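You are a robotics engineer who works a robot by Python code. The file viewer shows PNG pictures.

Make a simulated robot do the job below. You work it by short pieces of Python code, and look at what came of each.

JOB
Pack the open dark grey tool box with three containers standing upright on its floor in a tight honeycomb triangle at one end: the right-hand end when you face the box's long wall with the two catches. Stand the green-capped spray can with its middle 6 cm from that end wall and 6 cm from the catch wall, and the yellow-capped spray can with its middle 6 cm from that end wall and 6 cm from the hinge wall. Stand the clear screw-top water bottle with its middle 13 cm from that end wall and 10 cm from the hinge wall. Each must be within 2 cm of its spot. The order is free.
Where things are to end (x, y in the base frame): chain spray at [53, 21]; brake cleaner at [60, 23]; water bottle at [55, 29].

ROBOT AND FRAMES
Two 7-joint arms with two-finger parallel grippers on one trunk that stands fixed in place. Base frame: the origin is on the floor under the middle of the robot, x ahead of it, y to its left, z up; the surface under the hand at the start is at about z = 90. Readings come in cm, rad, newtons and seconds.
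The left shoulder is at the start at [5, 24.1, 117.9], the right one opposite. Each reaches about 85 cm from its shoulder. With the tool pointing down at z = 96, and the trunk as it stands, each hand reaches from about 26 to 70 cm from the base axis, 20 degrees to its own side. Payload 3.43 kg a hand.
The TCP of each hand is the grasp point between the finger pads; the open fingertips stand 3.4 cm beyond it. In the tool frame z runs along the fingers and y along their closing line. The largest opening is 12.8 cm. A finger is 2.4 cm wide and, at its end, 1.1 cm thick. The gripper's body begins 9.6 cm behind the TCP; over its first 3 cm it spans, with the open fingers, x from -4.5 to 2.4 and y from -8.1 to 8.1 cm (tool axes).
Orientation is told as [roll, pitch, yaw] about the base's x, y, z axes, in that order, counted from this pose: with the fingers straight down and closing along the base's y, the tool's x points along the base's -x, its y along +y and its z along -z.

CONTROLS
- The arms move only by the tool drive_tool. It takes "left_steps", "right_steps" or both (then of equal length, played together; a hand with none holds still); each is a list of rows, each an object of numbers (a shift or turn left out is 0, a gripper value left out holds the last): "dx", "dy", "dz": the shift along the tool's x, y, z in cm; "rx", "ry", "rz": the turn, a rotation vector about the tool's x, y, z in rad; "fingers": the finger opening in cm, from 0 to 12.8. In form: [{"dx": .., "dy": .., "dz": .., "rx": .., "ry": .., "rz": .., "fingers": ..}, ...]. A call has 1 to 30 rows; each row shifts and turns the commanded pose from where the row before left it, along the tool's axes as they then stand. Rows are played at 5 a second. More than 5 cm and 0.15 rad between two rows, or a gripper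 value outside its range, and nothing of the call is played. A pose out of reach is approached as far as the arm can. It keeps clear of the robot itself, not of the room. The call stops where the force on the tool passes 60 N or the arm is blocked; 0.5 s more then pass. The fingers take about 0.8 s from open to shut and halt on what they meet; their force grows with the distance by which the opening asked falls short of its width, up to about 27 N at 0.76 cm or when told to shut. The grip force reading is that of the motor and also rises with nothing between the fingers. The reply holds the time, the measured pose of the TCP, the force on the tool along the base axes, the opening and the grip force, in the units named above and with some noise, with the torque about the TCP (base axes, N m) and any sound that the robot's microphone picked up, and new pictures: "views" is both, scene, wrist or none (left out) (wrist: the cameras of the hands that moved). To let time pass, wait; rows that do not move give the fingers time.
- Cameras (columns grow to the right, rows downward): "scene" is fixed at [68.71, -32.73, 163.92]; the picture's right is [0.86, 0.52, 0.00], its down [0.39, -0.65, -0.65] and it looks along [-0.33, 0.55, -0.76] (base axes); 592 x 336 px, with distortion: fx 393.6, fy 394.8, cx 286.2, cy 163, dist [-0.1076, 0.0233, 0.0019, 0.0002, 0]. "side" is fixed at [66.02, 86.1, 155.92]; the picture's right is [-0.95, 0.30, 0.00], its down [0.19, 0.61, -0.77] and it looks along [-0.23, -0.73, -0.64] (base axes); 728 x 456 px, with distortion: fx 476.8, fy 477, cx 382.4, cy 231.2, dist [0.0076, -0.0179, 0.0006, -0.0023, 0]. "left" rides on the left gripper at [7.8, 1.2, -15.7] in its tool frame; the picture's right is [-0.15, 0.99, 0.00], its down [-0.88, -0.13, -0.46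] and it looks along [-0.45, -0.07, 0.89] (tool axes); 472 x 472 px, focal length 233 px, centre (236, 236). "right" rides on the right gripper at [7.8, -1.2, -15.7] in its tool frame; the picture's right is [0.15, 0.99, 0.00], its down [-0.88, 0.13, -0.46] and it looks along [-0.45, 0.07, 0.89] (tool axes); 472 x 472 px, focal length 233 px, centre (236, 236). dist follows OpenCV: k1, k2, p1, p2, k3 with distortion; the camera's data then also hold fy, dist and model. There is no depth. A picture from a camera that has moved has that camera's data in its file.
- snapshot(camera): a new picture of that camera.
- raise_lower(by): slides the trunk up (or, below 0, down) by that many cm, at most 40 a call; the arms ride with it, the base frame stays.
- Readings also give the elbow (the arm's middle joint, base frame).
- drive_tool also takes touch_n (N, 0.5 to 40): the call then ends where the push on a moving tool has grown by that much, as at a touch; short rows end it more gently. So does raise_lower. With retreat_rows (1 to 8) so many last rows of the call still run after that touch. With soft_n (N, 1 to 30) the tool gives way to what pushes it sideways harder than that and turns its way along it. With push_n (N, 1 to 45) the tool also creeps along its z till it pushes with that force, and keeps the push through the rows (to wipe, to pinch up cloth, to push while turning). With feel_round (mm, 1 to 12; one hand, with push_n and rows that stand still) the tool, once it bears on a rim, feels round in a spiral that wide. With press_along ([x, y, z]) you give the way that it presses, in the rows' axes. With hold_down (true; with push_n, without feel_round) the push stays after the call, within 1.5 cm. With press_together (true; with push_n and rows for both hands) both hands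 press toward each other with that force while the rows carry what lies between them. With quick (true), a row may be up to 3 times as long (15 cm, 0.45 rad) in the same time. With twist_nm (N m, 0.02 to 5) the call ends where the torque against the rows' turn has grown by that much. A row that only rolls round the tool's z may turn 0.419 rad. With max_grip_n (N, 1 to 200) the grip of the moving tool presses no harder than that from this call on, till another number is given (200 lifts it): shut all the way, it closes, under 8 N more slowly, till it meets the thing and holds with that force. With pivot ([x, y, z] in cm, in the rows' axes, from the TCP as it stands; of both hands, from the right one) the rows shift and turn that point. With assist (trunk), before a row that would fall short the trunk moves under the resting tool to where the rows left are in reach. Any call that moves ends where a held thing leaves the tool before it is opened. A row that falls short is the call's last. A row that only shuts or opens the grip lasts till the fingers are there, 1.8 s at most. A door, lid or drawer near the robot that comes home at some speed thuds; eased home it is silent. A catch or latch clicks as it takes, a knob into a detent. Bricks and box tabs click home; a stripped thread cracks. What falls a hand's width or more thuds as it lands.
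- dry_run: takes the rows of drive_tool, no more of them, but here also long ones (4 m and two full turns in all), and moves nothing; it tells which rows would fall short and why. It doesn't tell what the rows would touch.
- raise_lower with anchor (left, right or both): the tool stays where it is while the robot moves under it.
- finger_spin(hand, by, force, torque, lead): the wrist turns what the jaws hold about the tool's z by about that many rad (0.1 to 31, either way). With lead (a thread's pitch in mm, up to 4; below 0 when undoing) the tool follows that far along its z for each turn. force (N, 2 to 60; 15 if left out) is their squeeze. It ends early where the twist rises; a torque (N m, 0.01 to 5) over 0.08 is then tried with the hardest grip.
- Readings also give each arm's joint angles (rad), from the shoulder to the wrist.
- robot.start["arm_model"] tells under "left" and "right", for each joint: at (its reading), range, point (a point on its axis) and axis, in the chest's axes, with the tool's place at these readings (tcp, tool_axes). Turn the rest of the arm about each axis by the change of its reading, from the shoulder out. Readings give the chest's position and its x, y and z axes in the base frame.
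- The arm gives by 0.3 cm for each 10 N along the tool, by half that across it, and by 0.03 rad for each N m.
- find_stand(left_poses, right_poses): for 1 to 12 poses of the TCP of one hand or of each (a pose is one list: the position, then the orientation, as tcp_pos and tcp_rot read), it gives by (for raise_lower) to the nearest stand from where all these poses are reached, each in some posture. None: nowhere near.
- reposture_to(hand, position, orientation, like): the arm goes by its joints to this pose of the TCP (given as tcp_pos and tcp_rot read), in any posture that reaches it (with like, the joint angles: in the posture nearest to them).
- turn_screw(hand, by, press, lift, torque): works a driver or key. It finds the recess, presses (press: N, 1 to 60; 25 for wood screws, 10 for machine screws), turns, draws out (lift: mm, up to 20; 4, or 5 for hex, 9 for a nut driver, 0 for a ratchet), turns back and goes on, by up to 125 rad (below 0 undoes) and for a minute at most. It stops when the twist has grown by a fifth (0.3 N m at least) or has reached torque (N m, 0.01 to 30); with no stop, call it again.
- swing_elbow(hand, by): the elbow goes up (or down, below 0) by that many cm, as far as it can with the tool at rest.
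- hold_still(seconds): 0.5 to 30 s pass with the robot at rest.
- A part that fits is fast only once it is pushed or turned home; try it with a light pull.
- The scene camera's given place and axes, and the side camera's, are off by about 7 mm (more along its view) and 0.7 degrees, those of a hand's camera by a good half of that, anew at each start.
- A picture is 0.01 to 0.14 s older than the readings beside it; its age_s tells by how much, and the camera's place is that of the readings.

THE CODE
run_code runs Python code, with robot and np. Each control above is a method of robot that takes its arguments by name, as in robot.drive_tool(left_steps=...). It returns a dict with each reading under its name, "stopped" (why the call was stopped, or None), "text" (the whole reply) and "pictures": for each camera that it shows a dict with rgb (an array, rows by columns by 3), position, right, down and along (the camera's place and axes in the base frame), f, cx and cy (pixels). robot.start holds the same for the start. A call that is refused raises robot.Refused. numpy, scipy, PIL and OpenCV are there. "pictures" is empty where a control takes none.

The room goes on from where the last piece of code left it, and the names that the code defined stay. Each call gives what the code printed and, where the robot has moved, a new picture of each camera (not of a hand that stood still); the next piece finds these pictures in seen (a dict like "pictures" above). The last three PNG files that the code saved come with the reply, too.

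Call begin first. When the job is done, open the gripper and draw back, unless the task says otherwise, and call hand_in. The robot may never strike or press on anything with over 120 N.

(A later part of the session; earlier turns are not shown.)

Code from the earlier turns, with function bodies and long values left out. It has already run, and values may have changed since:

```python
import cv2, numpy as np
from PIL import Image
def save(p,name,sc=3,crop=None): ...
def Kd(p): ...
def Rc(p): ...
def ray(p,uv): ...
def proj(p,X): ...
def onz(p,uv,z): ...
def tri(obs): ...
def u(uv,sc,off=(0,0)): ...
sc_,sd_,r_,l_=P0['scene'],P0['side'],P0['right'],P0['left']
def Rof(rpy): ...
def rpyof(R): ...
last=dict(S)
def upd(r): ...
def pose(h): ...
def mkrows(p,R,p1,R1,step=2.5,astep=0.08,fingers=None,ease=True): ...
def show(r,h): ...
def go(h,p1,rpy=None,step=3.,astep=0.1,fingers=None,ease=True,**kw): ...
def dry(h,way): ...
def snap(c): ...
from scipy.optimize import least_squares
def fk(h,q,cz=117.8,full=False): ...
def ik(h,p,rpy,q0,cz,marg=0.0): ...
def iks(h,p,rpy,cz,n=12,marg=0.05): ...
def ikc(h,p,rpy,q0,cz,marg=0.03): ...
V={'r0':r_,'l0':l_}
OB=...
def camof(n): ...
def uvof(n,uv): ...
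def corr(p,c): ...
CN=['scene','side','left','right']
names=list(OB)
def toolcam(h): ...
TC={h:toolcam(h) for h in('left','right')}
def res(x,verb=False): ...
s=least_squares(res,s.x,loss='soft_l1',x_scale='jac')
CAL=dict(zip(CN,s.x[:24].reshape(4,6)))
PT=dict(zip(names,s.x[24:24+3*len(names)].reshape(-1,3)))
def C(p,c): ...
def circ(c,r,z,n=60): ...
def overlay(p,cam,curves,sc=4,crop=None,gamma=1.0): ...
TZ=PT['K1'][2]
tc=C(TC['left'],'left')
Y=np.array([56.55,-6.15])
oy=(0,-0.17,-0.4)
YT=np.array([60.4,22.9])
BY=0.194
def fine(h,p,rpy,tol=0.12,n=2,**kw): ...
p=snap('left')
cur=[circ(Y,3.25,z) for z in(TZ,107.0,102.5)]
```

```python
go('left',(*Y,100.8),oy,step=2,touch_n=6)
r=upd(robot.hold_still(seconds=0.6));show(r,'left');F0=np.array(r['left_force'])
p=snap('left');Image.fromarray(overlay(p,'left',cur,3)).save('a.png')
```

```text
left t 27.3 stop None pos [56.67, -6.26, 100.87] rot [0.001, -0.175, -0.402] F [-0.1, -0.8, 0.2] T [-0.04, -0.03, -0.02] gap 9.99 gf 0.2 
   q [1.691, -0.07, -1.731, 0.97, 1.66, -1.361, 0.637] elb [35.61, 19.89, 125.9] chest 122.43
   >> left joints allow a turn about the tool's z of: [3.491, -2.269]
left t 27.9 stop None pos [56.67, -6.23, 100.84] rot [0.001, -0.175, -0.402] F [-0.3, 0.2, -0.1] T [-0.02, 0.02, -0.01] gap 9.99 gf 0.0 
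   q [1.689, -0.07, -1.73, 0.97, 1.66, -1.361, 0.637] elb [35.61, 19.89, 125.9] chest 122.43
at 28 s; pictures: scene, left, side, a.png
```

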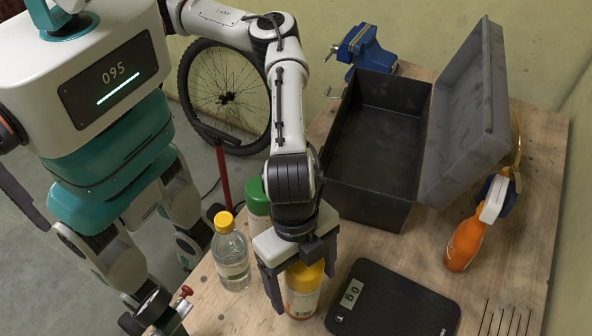

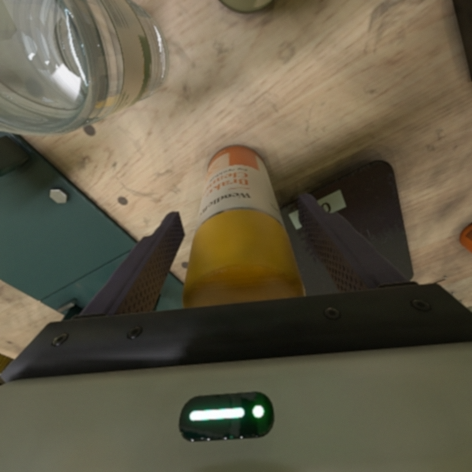

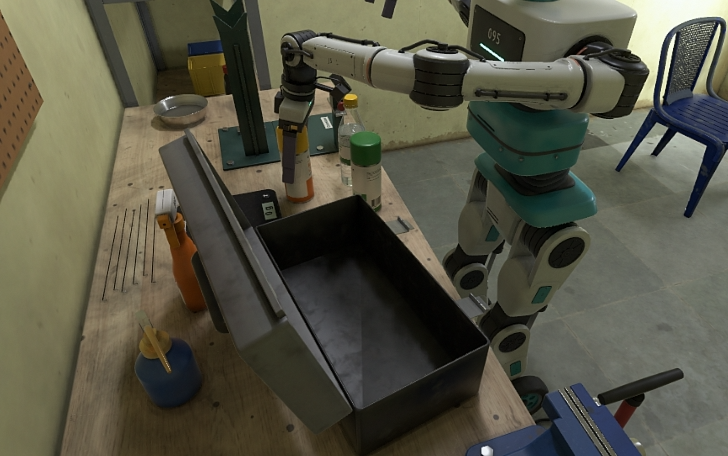

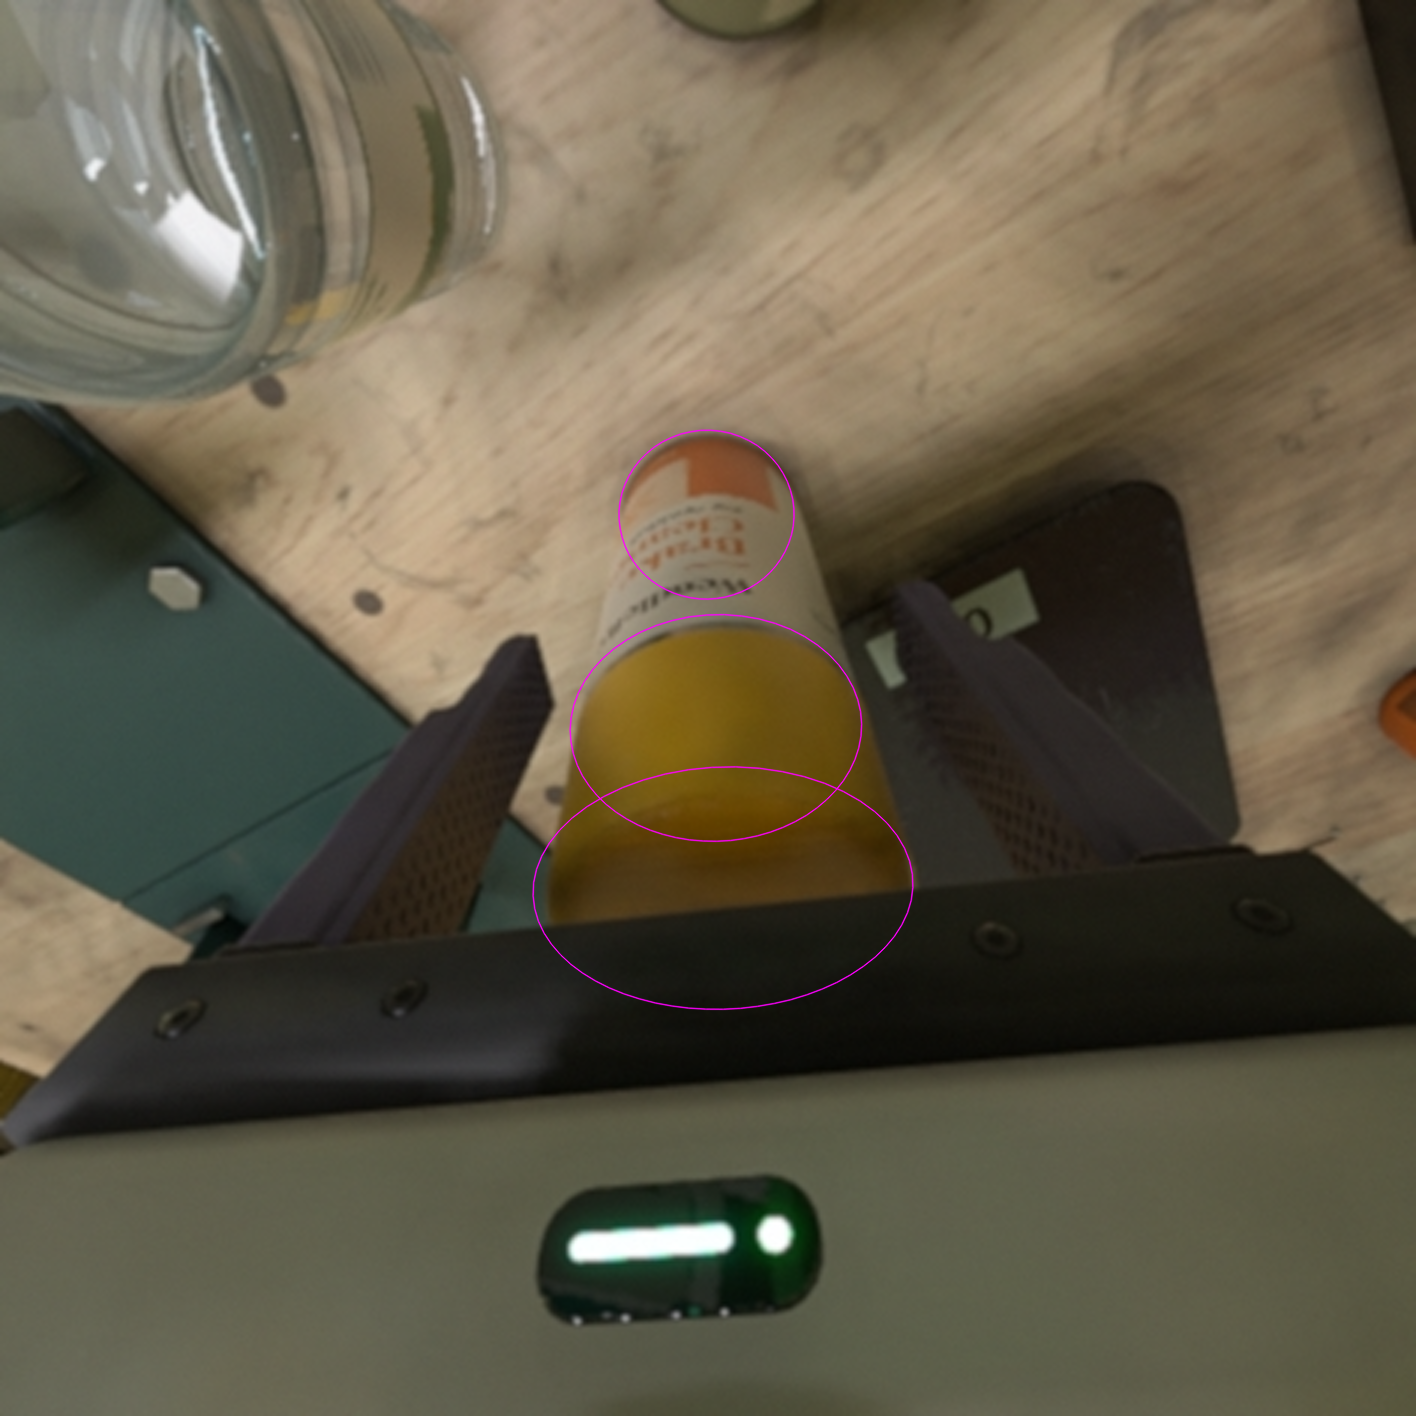

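```python
def grip(h,seq,**kw):
    r=upd(robot.drive_tool(**{h+'_steps':[{'fingers':f} for f in seq]},**kw));show(r,h);return r
grip('left',[8.5,7.5,7.0])
grip('left',[0,0,0],max_grip_n=22)
GP=pose('left');gz=GP[0][2];oy2=tuple(last['left_tcp_rot'])
go('left',GP[0]+[0,0,2],None,step=1)
r=upd(robot.hold_still(seconds=0.6));show(r,'left')
```

```text
left t 29.1 stop None pos [56.67, -6.23, 100.84] rot [0.001, -0.175, -0.402] F [0.2, 0.2, 0.0] T [-0.03, -0.02, -0.03] gap 7.01 gf 0.1 
   q [1.689, -0.07, -1.73, 0.97, 1.66, -1.361, 0.637] elb [35.61, 19.89, 125.9] chest 122.43
   >> left joints allow a turn about the tool's z of: [3.491, -2.269]
left t 30.1 stop None pos [56.69, -6.21, 100.84] rot [0.001, -0.175, -0.402] F [-0.6, -0.4, 0.0] T [0.02, 0.03, 0.0] gap 6.53 gf 21.7 
   q [1.689, -0.07, -1.73, 0.97, 1.66, -1.361, 0.637] elb [35.61, 19.89, 125.9] chest 122.43
   >> left joints allow a turn about the tool's z of: [3.491, -2.269]
left t 31.2 stop None pos [56.73, -6.27, 102.88] rot [0.001, -0.175, -0.402] F [-0.3, 0.0, -3.3] T [0.01, 0.02, -0.01] gap 6.53 gf 21.4 
   q [1.717, -0.072, -1.705, 0.958, 1.67, -1.398, 0.627] elb [35.66, 19.77, 126.67] chest 122.43
   >> left joints allow a turn about the tool's z of: [3.491, -2.443]
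left t 31.8 stop None pos [56.75, -6.29, 102.87] rot [0.001, -0.175, -0.402] F [-0.6, 0.3, -3.4] T [-0.01, 0.0, 0.0] gap 6.53 gf 21.5 
   q [1.717, -0.073, -1.705, 0.956, 1.67, -1.398, 0.625] elb [35.66, 19.77, 126.67] chest 122.43
at 32 s; pictures: scene, left, side
```

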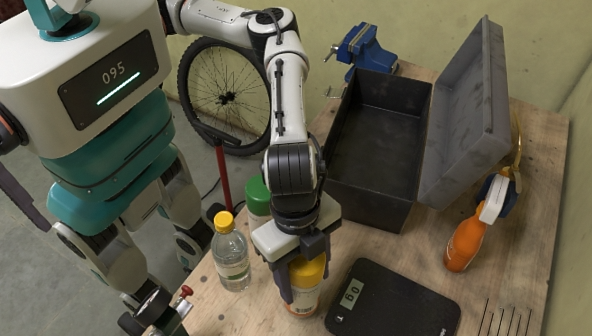

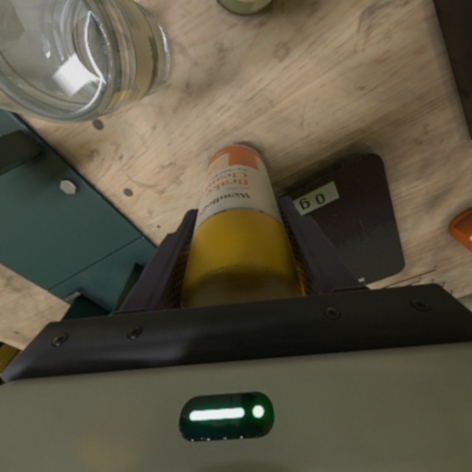

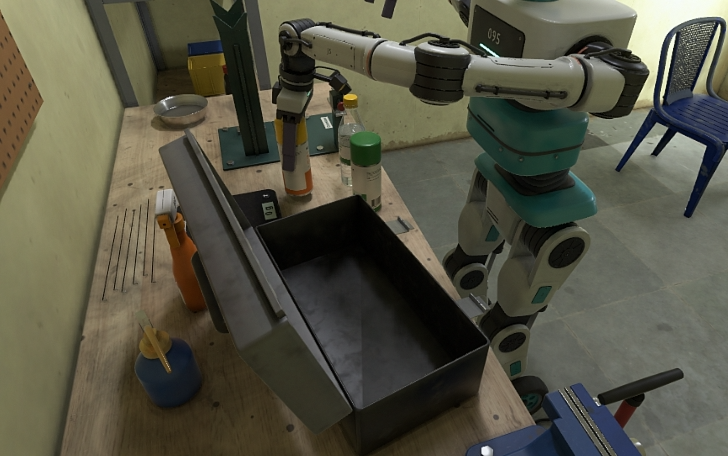

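```python
go('left',(56.6,-6.2,116.5),oy2,step=2)
oyt=(oy2[0],oy2[1],BY)
go('left',(*YT,116.5),oyt,step=2.2)
r=upd(robot.hold_still(seconds=0.6));show(r,'left')
BOX=np.array([PT[k] for k in('catchR','hingeR','hingeL','catchL','catchR')])
def heldcur(gz,r=3.25,top=107.0):
    P=pose('left')[0];dz=P[2]-gz
    return [circ(P,r,TZ+dz),circ(P,r,top+dz),circ(P,r,TZ+.3)]
def look(curves,gm=0.7):
    Image.fromarray(overlay(snap('left'),'left',curves,3,None,gm)).save('a.png')
    Image.fromarray(overlay(snap('scene'),'scene',curves,5,(270,20,470,260),gm)).save('b.png')
    Image.fromarray(overlay(snap('side'),'side',curves,5,(220,80,460,340),gm)).save('c.png')
look(heldcur(gz)+[BOX])
```

```text
left t 34.3 stop None pos [56.63, -6.12, 116.4] rot [0.001, -0.173, -0.402] F [-0.2, -0.2, -3.9] T [0.0, -0.02, 0.01] gap 6.53 gf 21.9 
   q [1.923, -0.15, -1.581, 0.738, 1.768, -1.632, 0.504] elb [33.33, 17.56, 132.77] chest 122.35
   >> left joints allow a turn about the tool's z of: [3.491, -2.443]
left t 38.7 stop None pos [60.22, 22.94, 116.6] rot [0.002, -0.18, 0.195] F [-0.2, -0.1, -2.8] T [-0.01, -0.04, -0.06] gap 6.53 gf 21.9 
   q [1.957, 0.504, -1.681, 1.108, 1.71, -1.667, 0.791] elb [31.16, 37.2, 132.77] chest 122.34
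   >> left joints allow a turn about the tool's z of: [3.665, -2.269]
left t 39.3 stop None pos [60.23, 22.92, 116.59] rot [0.002, -0.18, 0.195] F [0.1, -1.1, -3.7] T [-0.05, 0.03, 0.02] gap 6.53 gf 21.7 
   q [1.957, 0.504, -1.681, 1.108, 1.71, -1.667, 0.791] elb [31.16, 37.2, 132.77] chest 122.34
at 39 s; pictures: scene, left, side, a.png, b.png, c.png
```

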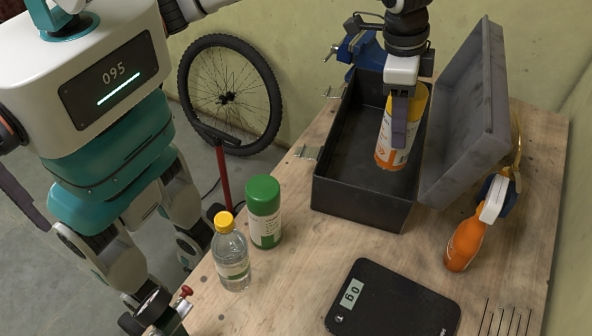

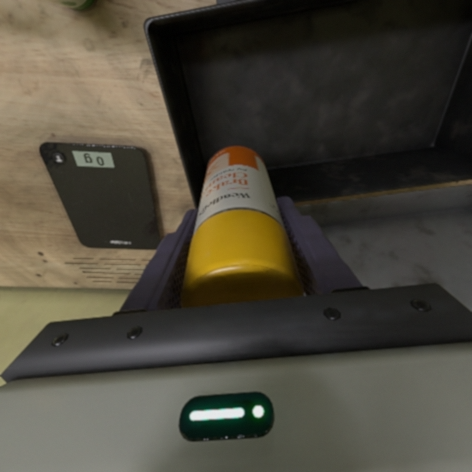

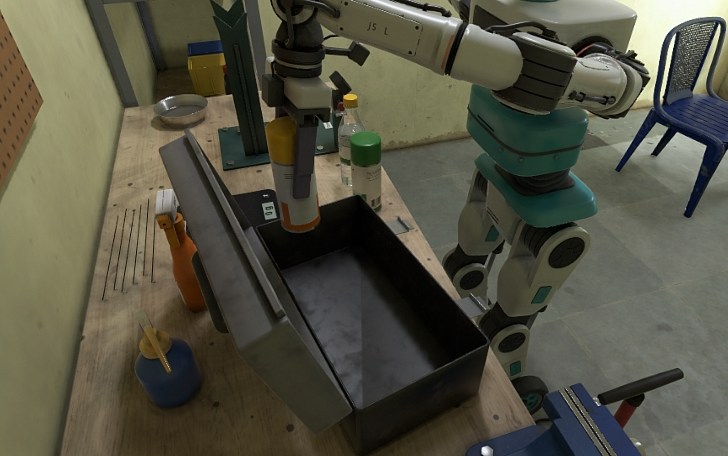

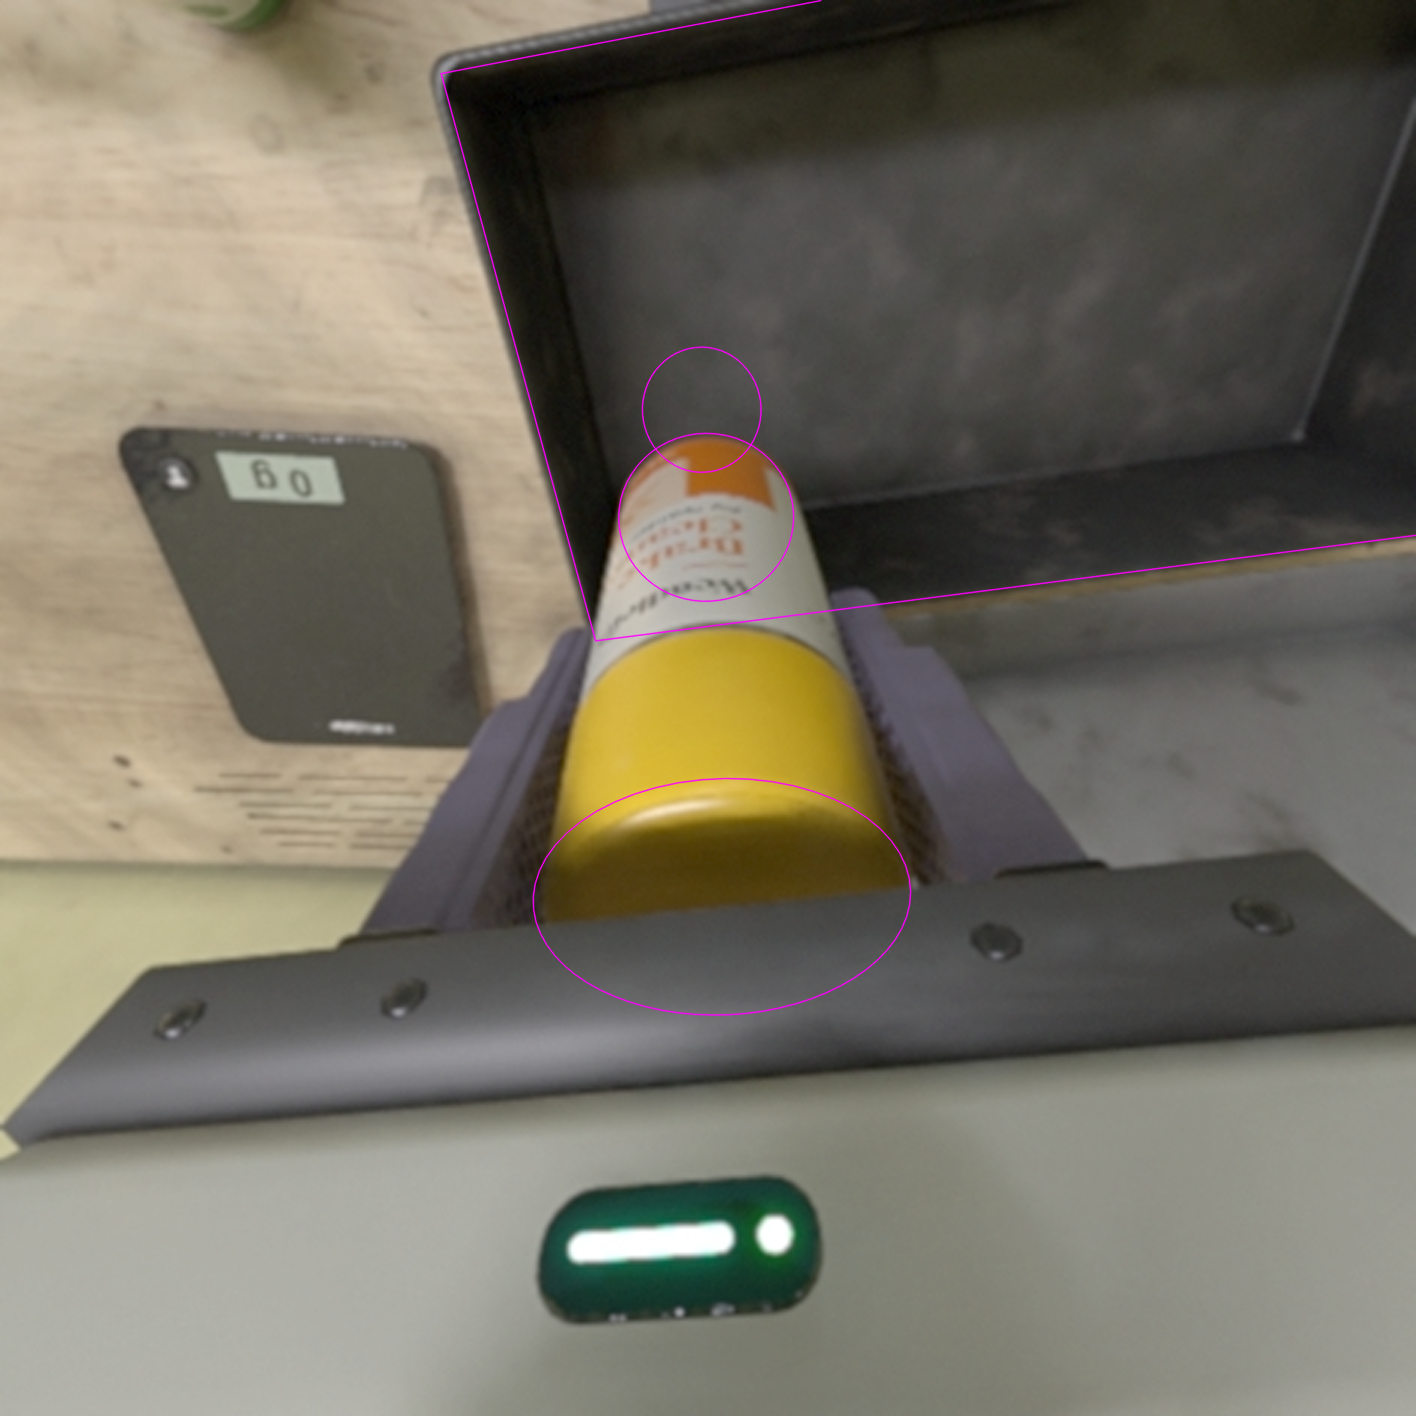

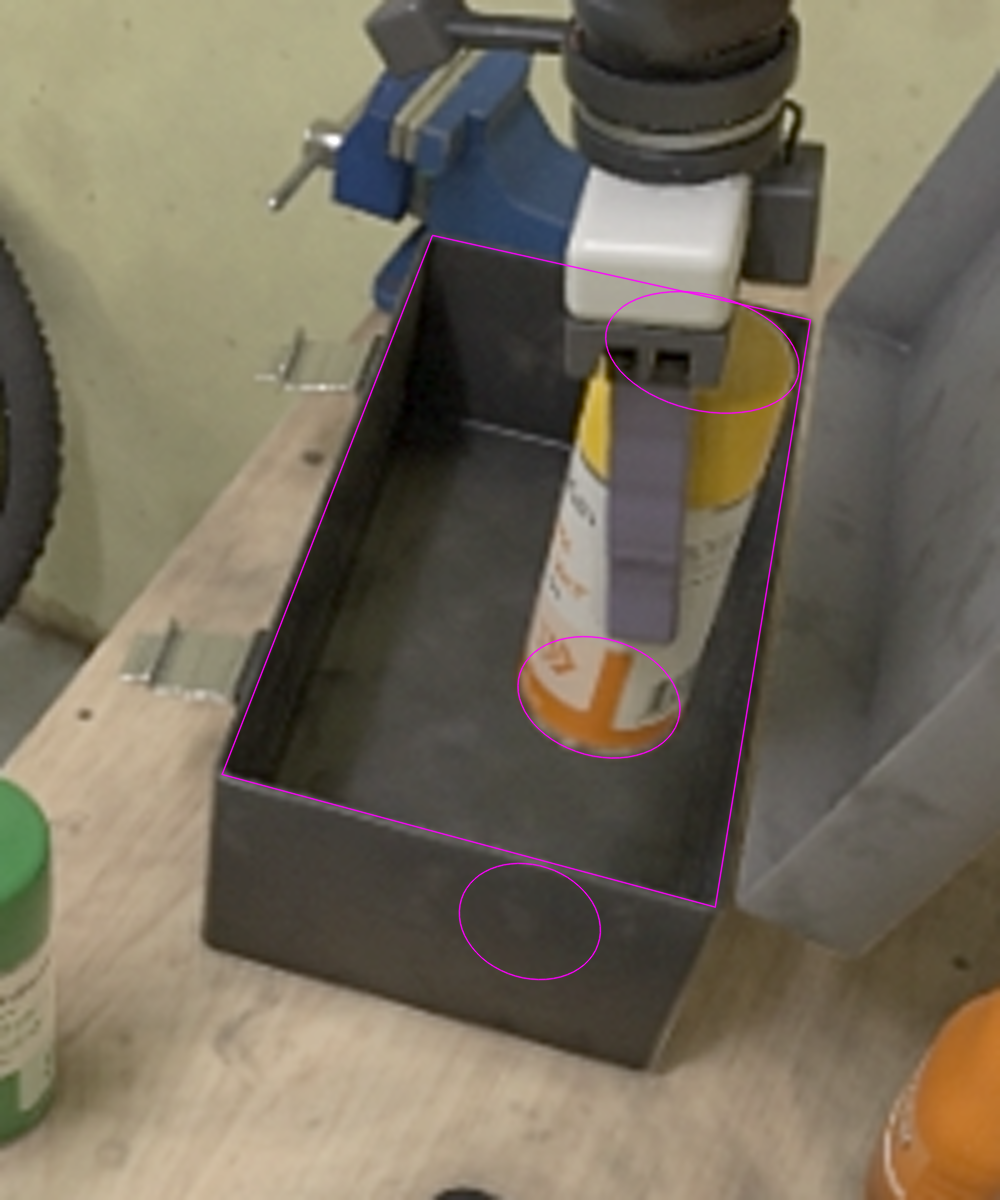

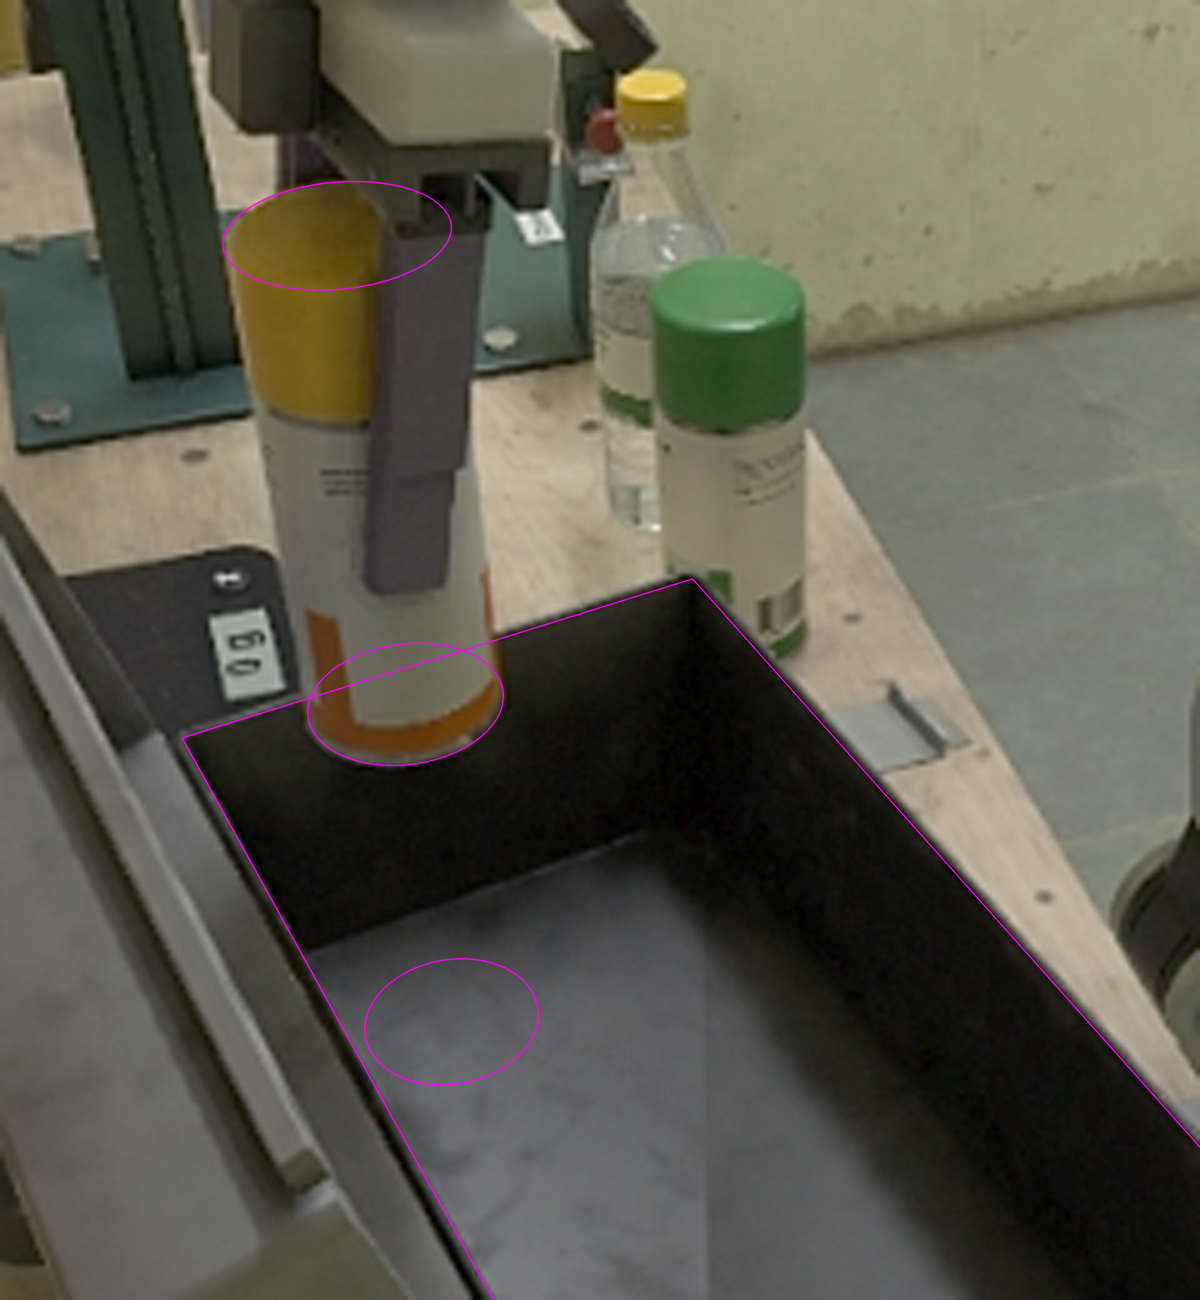

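```python
YT=np.array([60.45,22.9])
r=go('left',(*YT,gz+1.8),oyt,step=2,touch_n=5)
if not r['stopped']:
    r=go('left',(*YT,gz-0.5),oyt,step=0.15,ease=False,touch_n=3)
r=upd(robot.hold_still(seconds=0.6));show(r,'left')
```

```text
left t 45.4 stop None pos [60.45, 22.92, 102.72] rot [-0.003, -0.171, 0.196] F [-0.8, 0.6, -2.6] T [0.0, 0.02, -0.01] gap 6.53 gf 21.6 
   q [1.754, 0.572, -1.766, 1.264, 1.616, -1.417, 0.88] elb [31.69, 39.63, 126.7] chest 122.38
   >> left joints allow a turn about the tool's z of: [3.84, -2.094]
left t 48.4 stop stopped in row 12 (left hand): the force on the tool changed by as much as was asked; the commanded pose now lies on the row's line, as far along as the tool got pos [60.34, 22.91, 101.26] rot [-0.003, -0.171, 0.196] F [-0.5, 0.9, -1.5] T [0.0, -0.01, 0.03] gap 6.53 gf 21.9 
   q [1.728, 0.576, -1.768, 1.271, 1.599, -1.395, 0.887] elb [31.61, 39.21, 126.35] chest 122.37
   >> left joints allow a turn about the tool's z of: [3.84, -2.094]
   >> stopped in row 12 (left hand): the force on the tool changed by as much as was asked; the commanded pose now lies on the row's line, as far along as the tool got
left t 49.0 stop None pos [60.35, 22.91, 101.26] rot [-0.003, -0.171, 0.196] F [-0.3, -0.4, -2.2] T [-0.02, -0.02, 0.0] gap 6.53 gf 21.8 
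   q [1.728, 0.576, -1.768, 1.271, 1.599, -1.395, 0.887] elb [31.89, 39.36, 125.9] chest 122.38
at 49 s; pictures: scene, left, side
```

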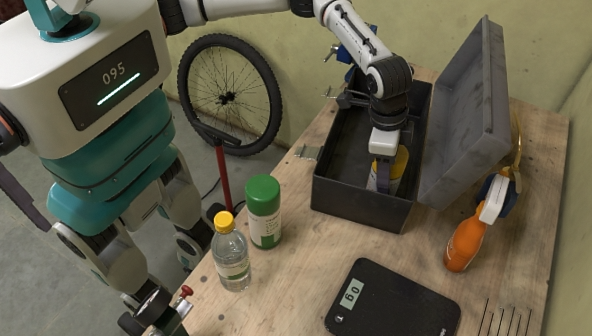

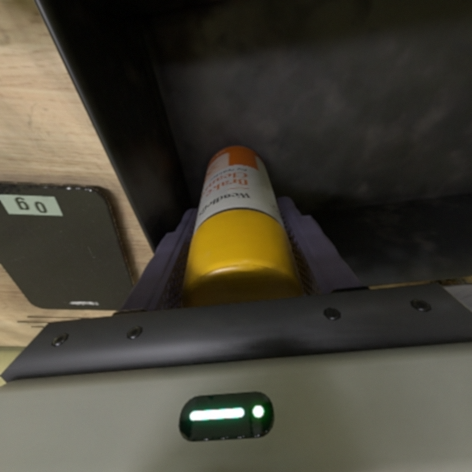

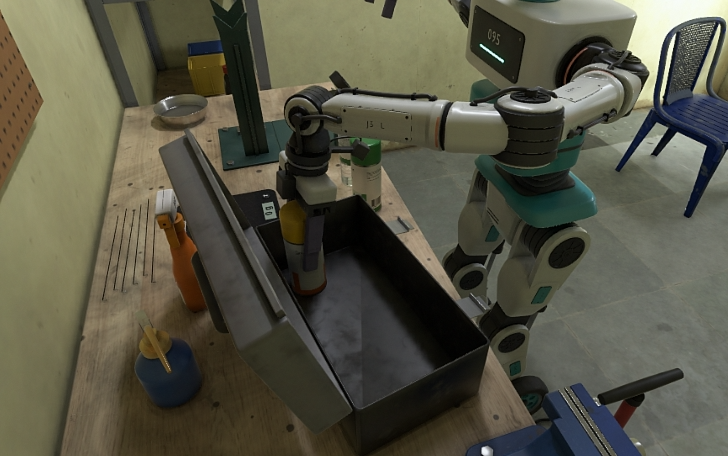

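```python
go('left',pose('left')[0]+[0,0,-0.1],None,ease=False)
r=upd(robot.hold_still(seconds=0.6));show(r,'left')
if r['left_force'][2]>-1.2:
    grip('left',[6.8,7.2,7.7,7.7])
    r=upd(robot.hold_still(seconds=0.6));show(r,'left')
```

```text
left t 49.3 stop None pos [60.35, 22.91, 101.26] rot [-0.003, -0.171, 0.196] F [-0.5, -0.2, -1.3] T [0.03, 0.02, 0.02] gap 6.53 gf 21.7 
   q [1.728, 0.576, -1.768, 1.269, 1.599, -1.395, 0.887] elb [31.89, 39.36, 125.9] chest 122.38
   >> left joints allow a turn about the tool's z of: [3.84, -2.094]
left t 49.9 stop None pos [60.34, 22.9, 101.26] rot [-0.001, -0.171, 0.196] F [-0.6, 0.3, -0.7] T [0.07, -0.01, 0.02] gap 6.53 gf 22.0 
   q [1.728, 0.576, -1.768, 1.271, 1.597, -1.395, 0.888] elb [31.89, 39.36, 125.9] chest 122.38
left t 51.5 stop None pos [60.27, 22.87, 101.11] rot [-0.001, -0.172, 0.196] F [-0.6, 0.3, 0.1] T [-0.01, 0.01, 0.0] gap 7.75 gf 0.1 
   q [1.726, 0.576, -1.768, 1.272, 1.593, -1.393, 0.89] elb [32.22, 39.58, 126.06] chest 122.38
   >> left joints allow a turn about the tool's z of: [3.84, -2.094]
left t 52.1 stop None pos [60.27, 22.87, 101.12] rot [-0.001, -0.172, 0.196] F [0.2, -0.3, -0.3] T [-0.02, 0.01, 0.03] gap 7.75 gf 0.0 
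   q [1.726, 0.576, -1.768, 1.272, 1.593, -1.393, 0.89] elb [32.22, 39.58, 126.06] chest 122.38
at 52 s; pictures: scene, left, side
```

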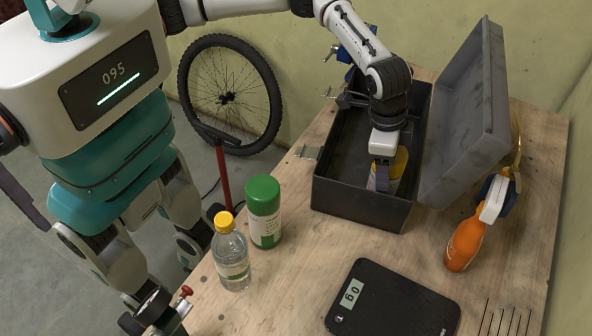

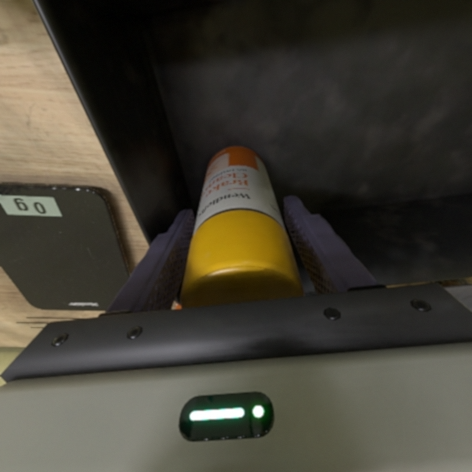

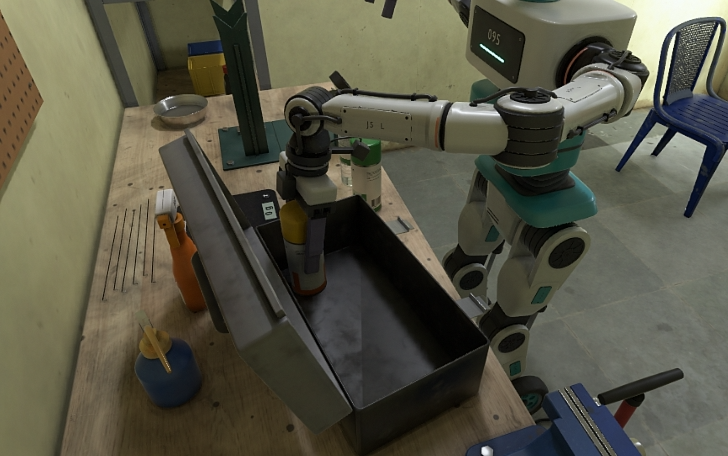

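```python
P=pose('left')[0]
go('left',(60.33,22.9,116),None,step=1.8)
G=np.array([42.91,2.89]);og=(0,-0.1,-0.8);GT=np.array([52.7,21.3])
dry('left',[((*G,118),og),((*G,100.8),og),((*G,117),og),((*GT,117),(0,-0.1,BY)),((*GT,101),(0,-0.1,BY))])
look([circ((60.35,22.9),3.25,z) for z in(TZ+.4,107.4)]+[BOX])
```

```text
left t 55.1 stop None pos [60.28, 22.76, 116.1] rot [-0.001, -0.172, 0.196] F [-1.2, -0.6, 0.1] T [0.0, 0.0, -0.03] gap 7.75 gf 0.0 
   q [1.943, 0.496, -1.67, 1.093, 1.702, -1.669, 0.782] elb [31.23, 37.26, 132.26] chest 122.17
   >> left joints allow a turn about the tool's z of: [3.665, -2.269]
every row is in reach
at 55 s; pictures: scene, left, side, a.png, b.png, c.png
```

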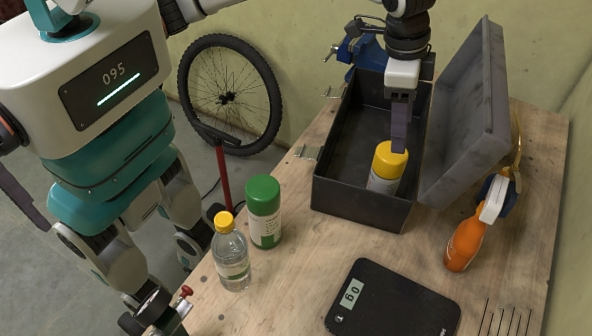

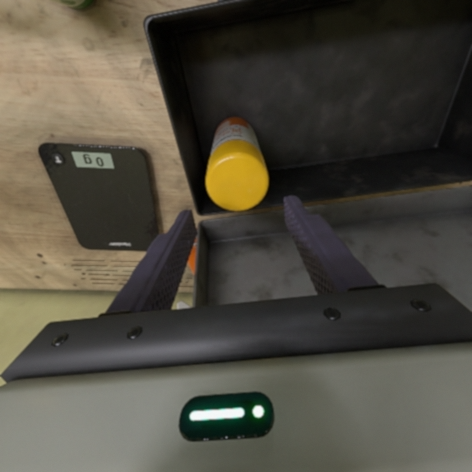

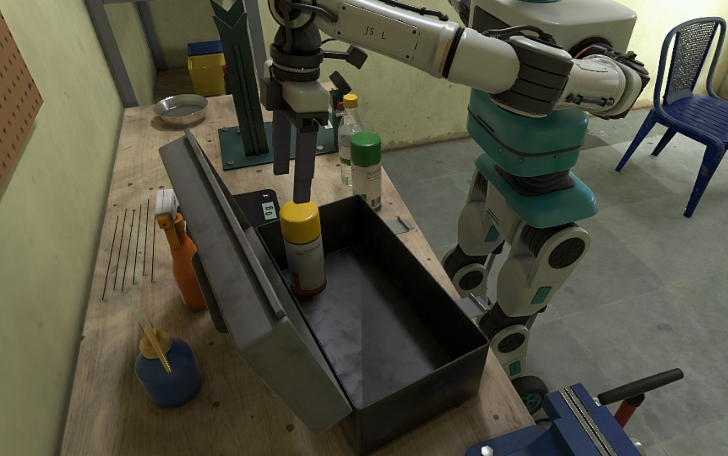

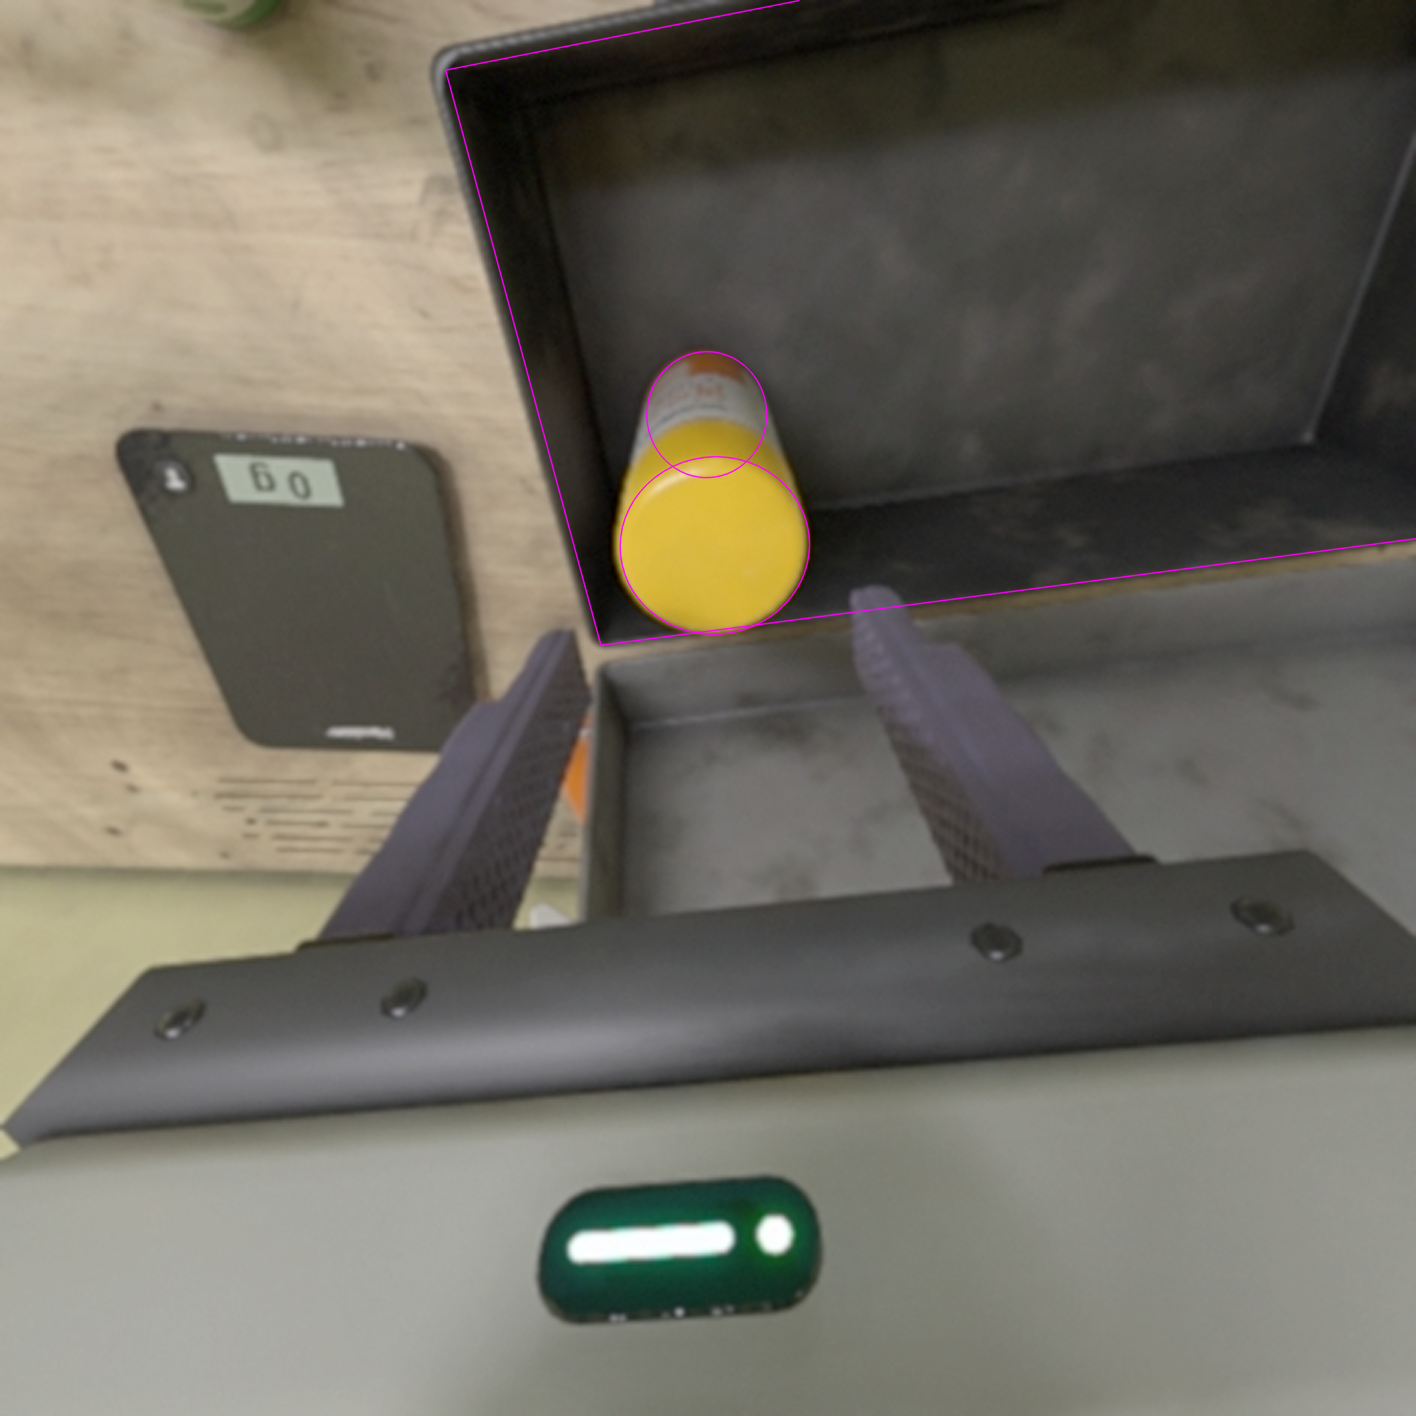

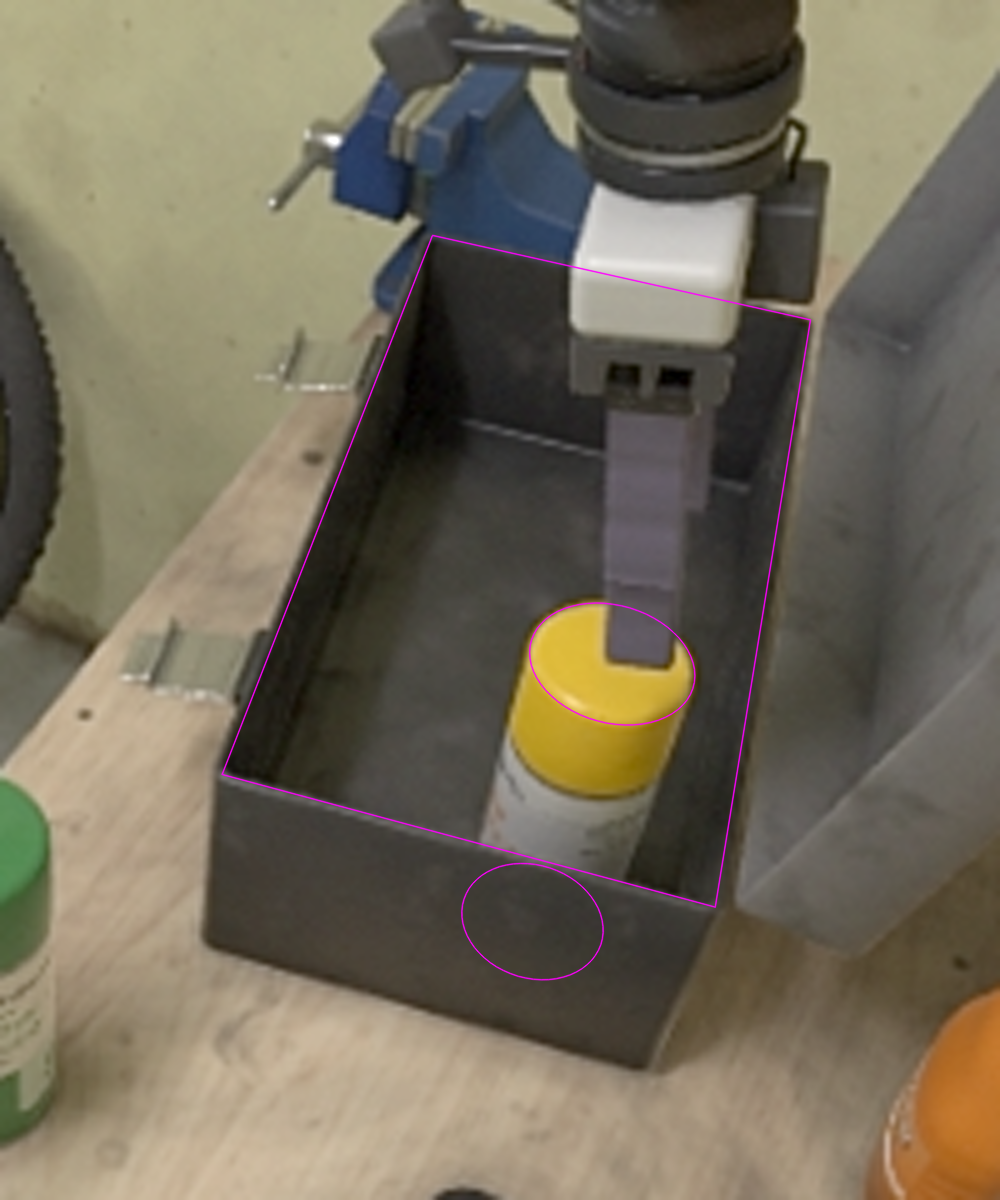

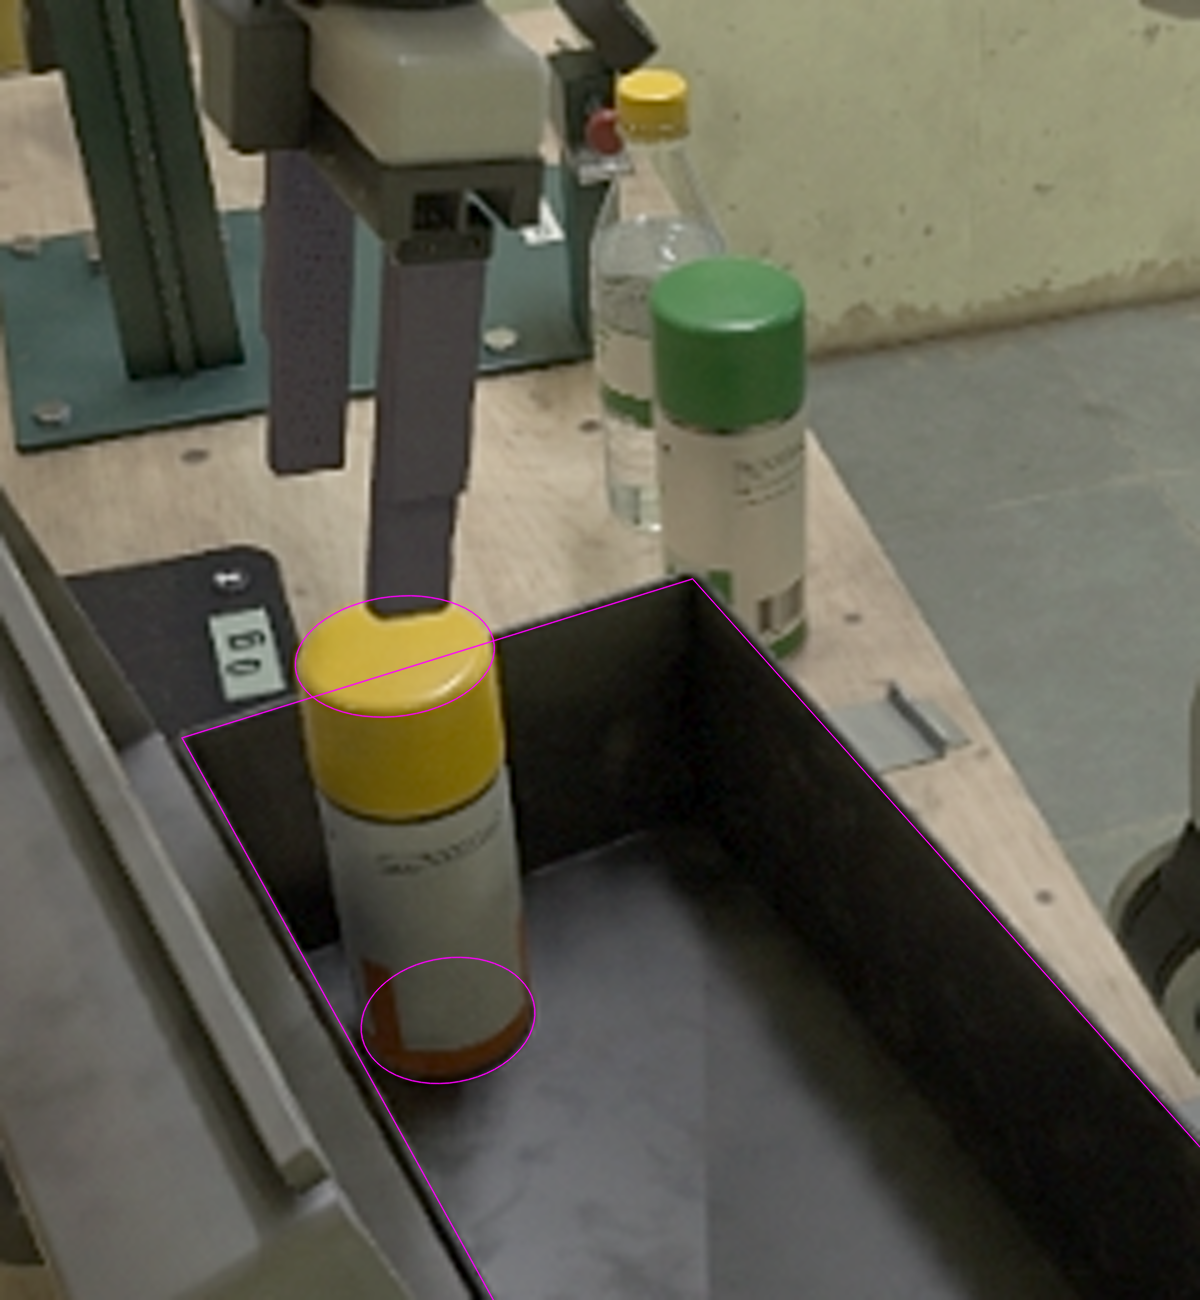

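```python
go('left',(*G,118),og,fingers=9.5,astep=0.12)
go('left',(*G,113),og,step=2)
p=snap('left');V['l7']=p
cur=[circ(G,3.25,z) for z in(TZ,106.9)]+[circ(PT['bottle'],1.55,111.2)]
Image.fromarray(overlay(p,'left',cur,3)).save('a.png')
```

```text
left t 58.4 stop None pos [42.99, 3.11, 117.85] rot [0.007, -0.102, -0.801] F [0.2, 0.6, 0.0] T [0.03, 0.02, -0.04] gap 9.53 gf 0.2 
   q [1.979, 0.337, -1.473, 1.602, 1.915, -1.698, 0.517] elb [32.57, 32.5, 134.26] chest 122.22
   >> left joints allow a turn about the tool's z of: [3.491, -2.967]
left t 59.5 stop None pos [42.92, 2.77, 113.07] rot [-0.001, -0.089, -0.799] F [-0.1, -0.2, -0.1] T [0.0, -0.03, -0.01] gap 9.53 gf 0.1 
   q [1.911, 0.351, -1.529, 1.672, 1.861, -1.614, 0.548] elb [32.82, 33.1, 131.94] chest 122.16
   >> left joints allow a turn about the tool's z of: [3.491, -2.967]
at 60 s; pictures: scene, left, side, a.png
```

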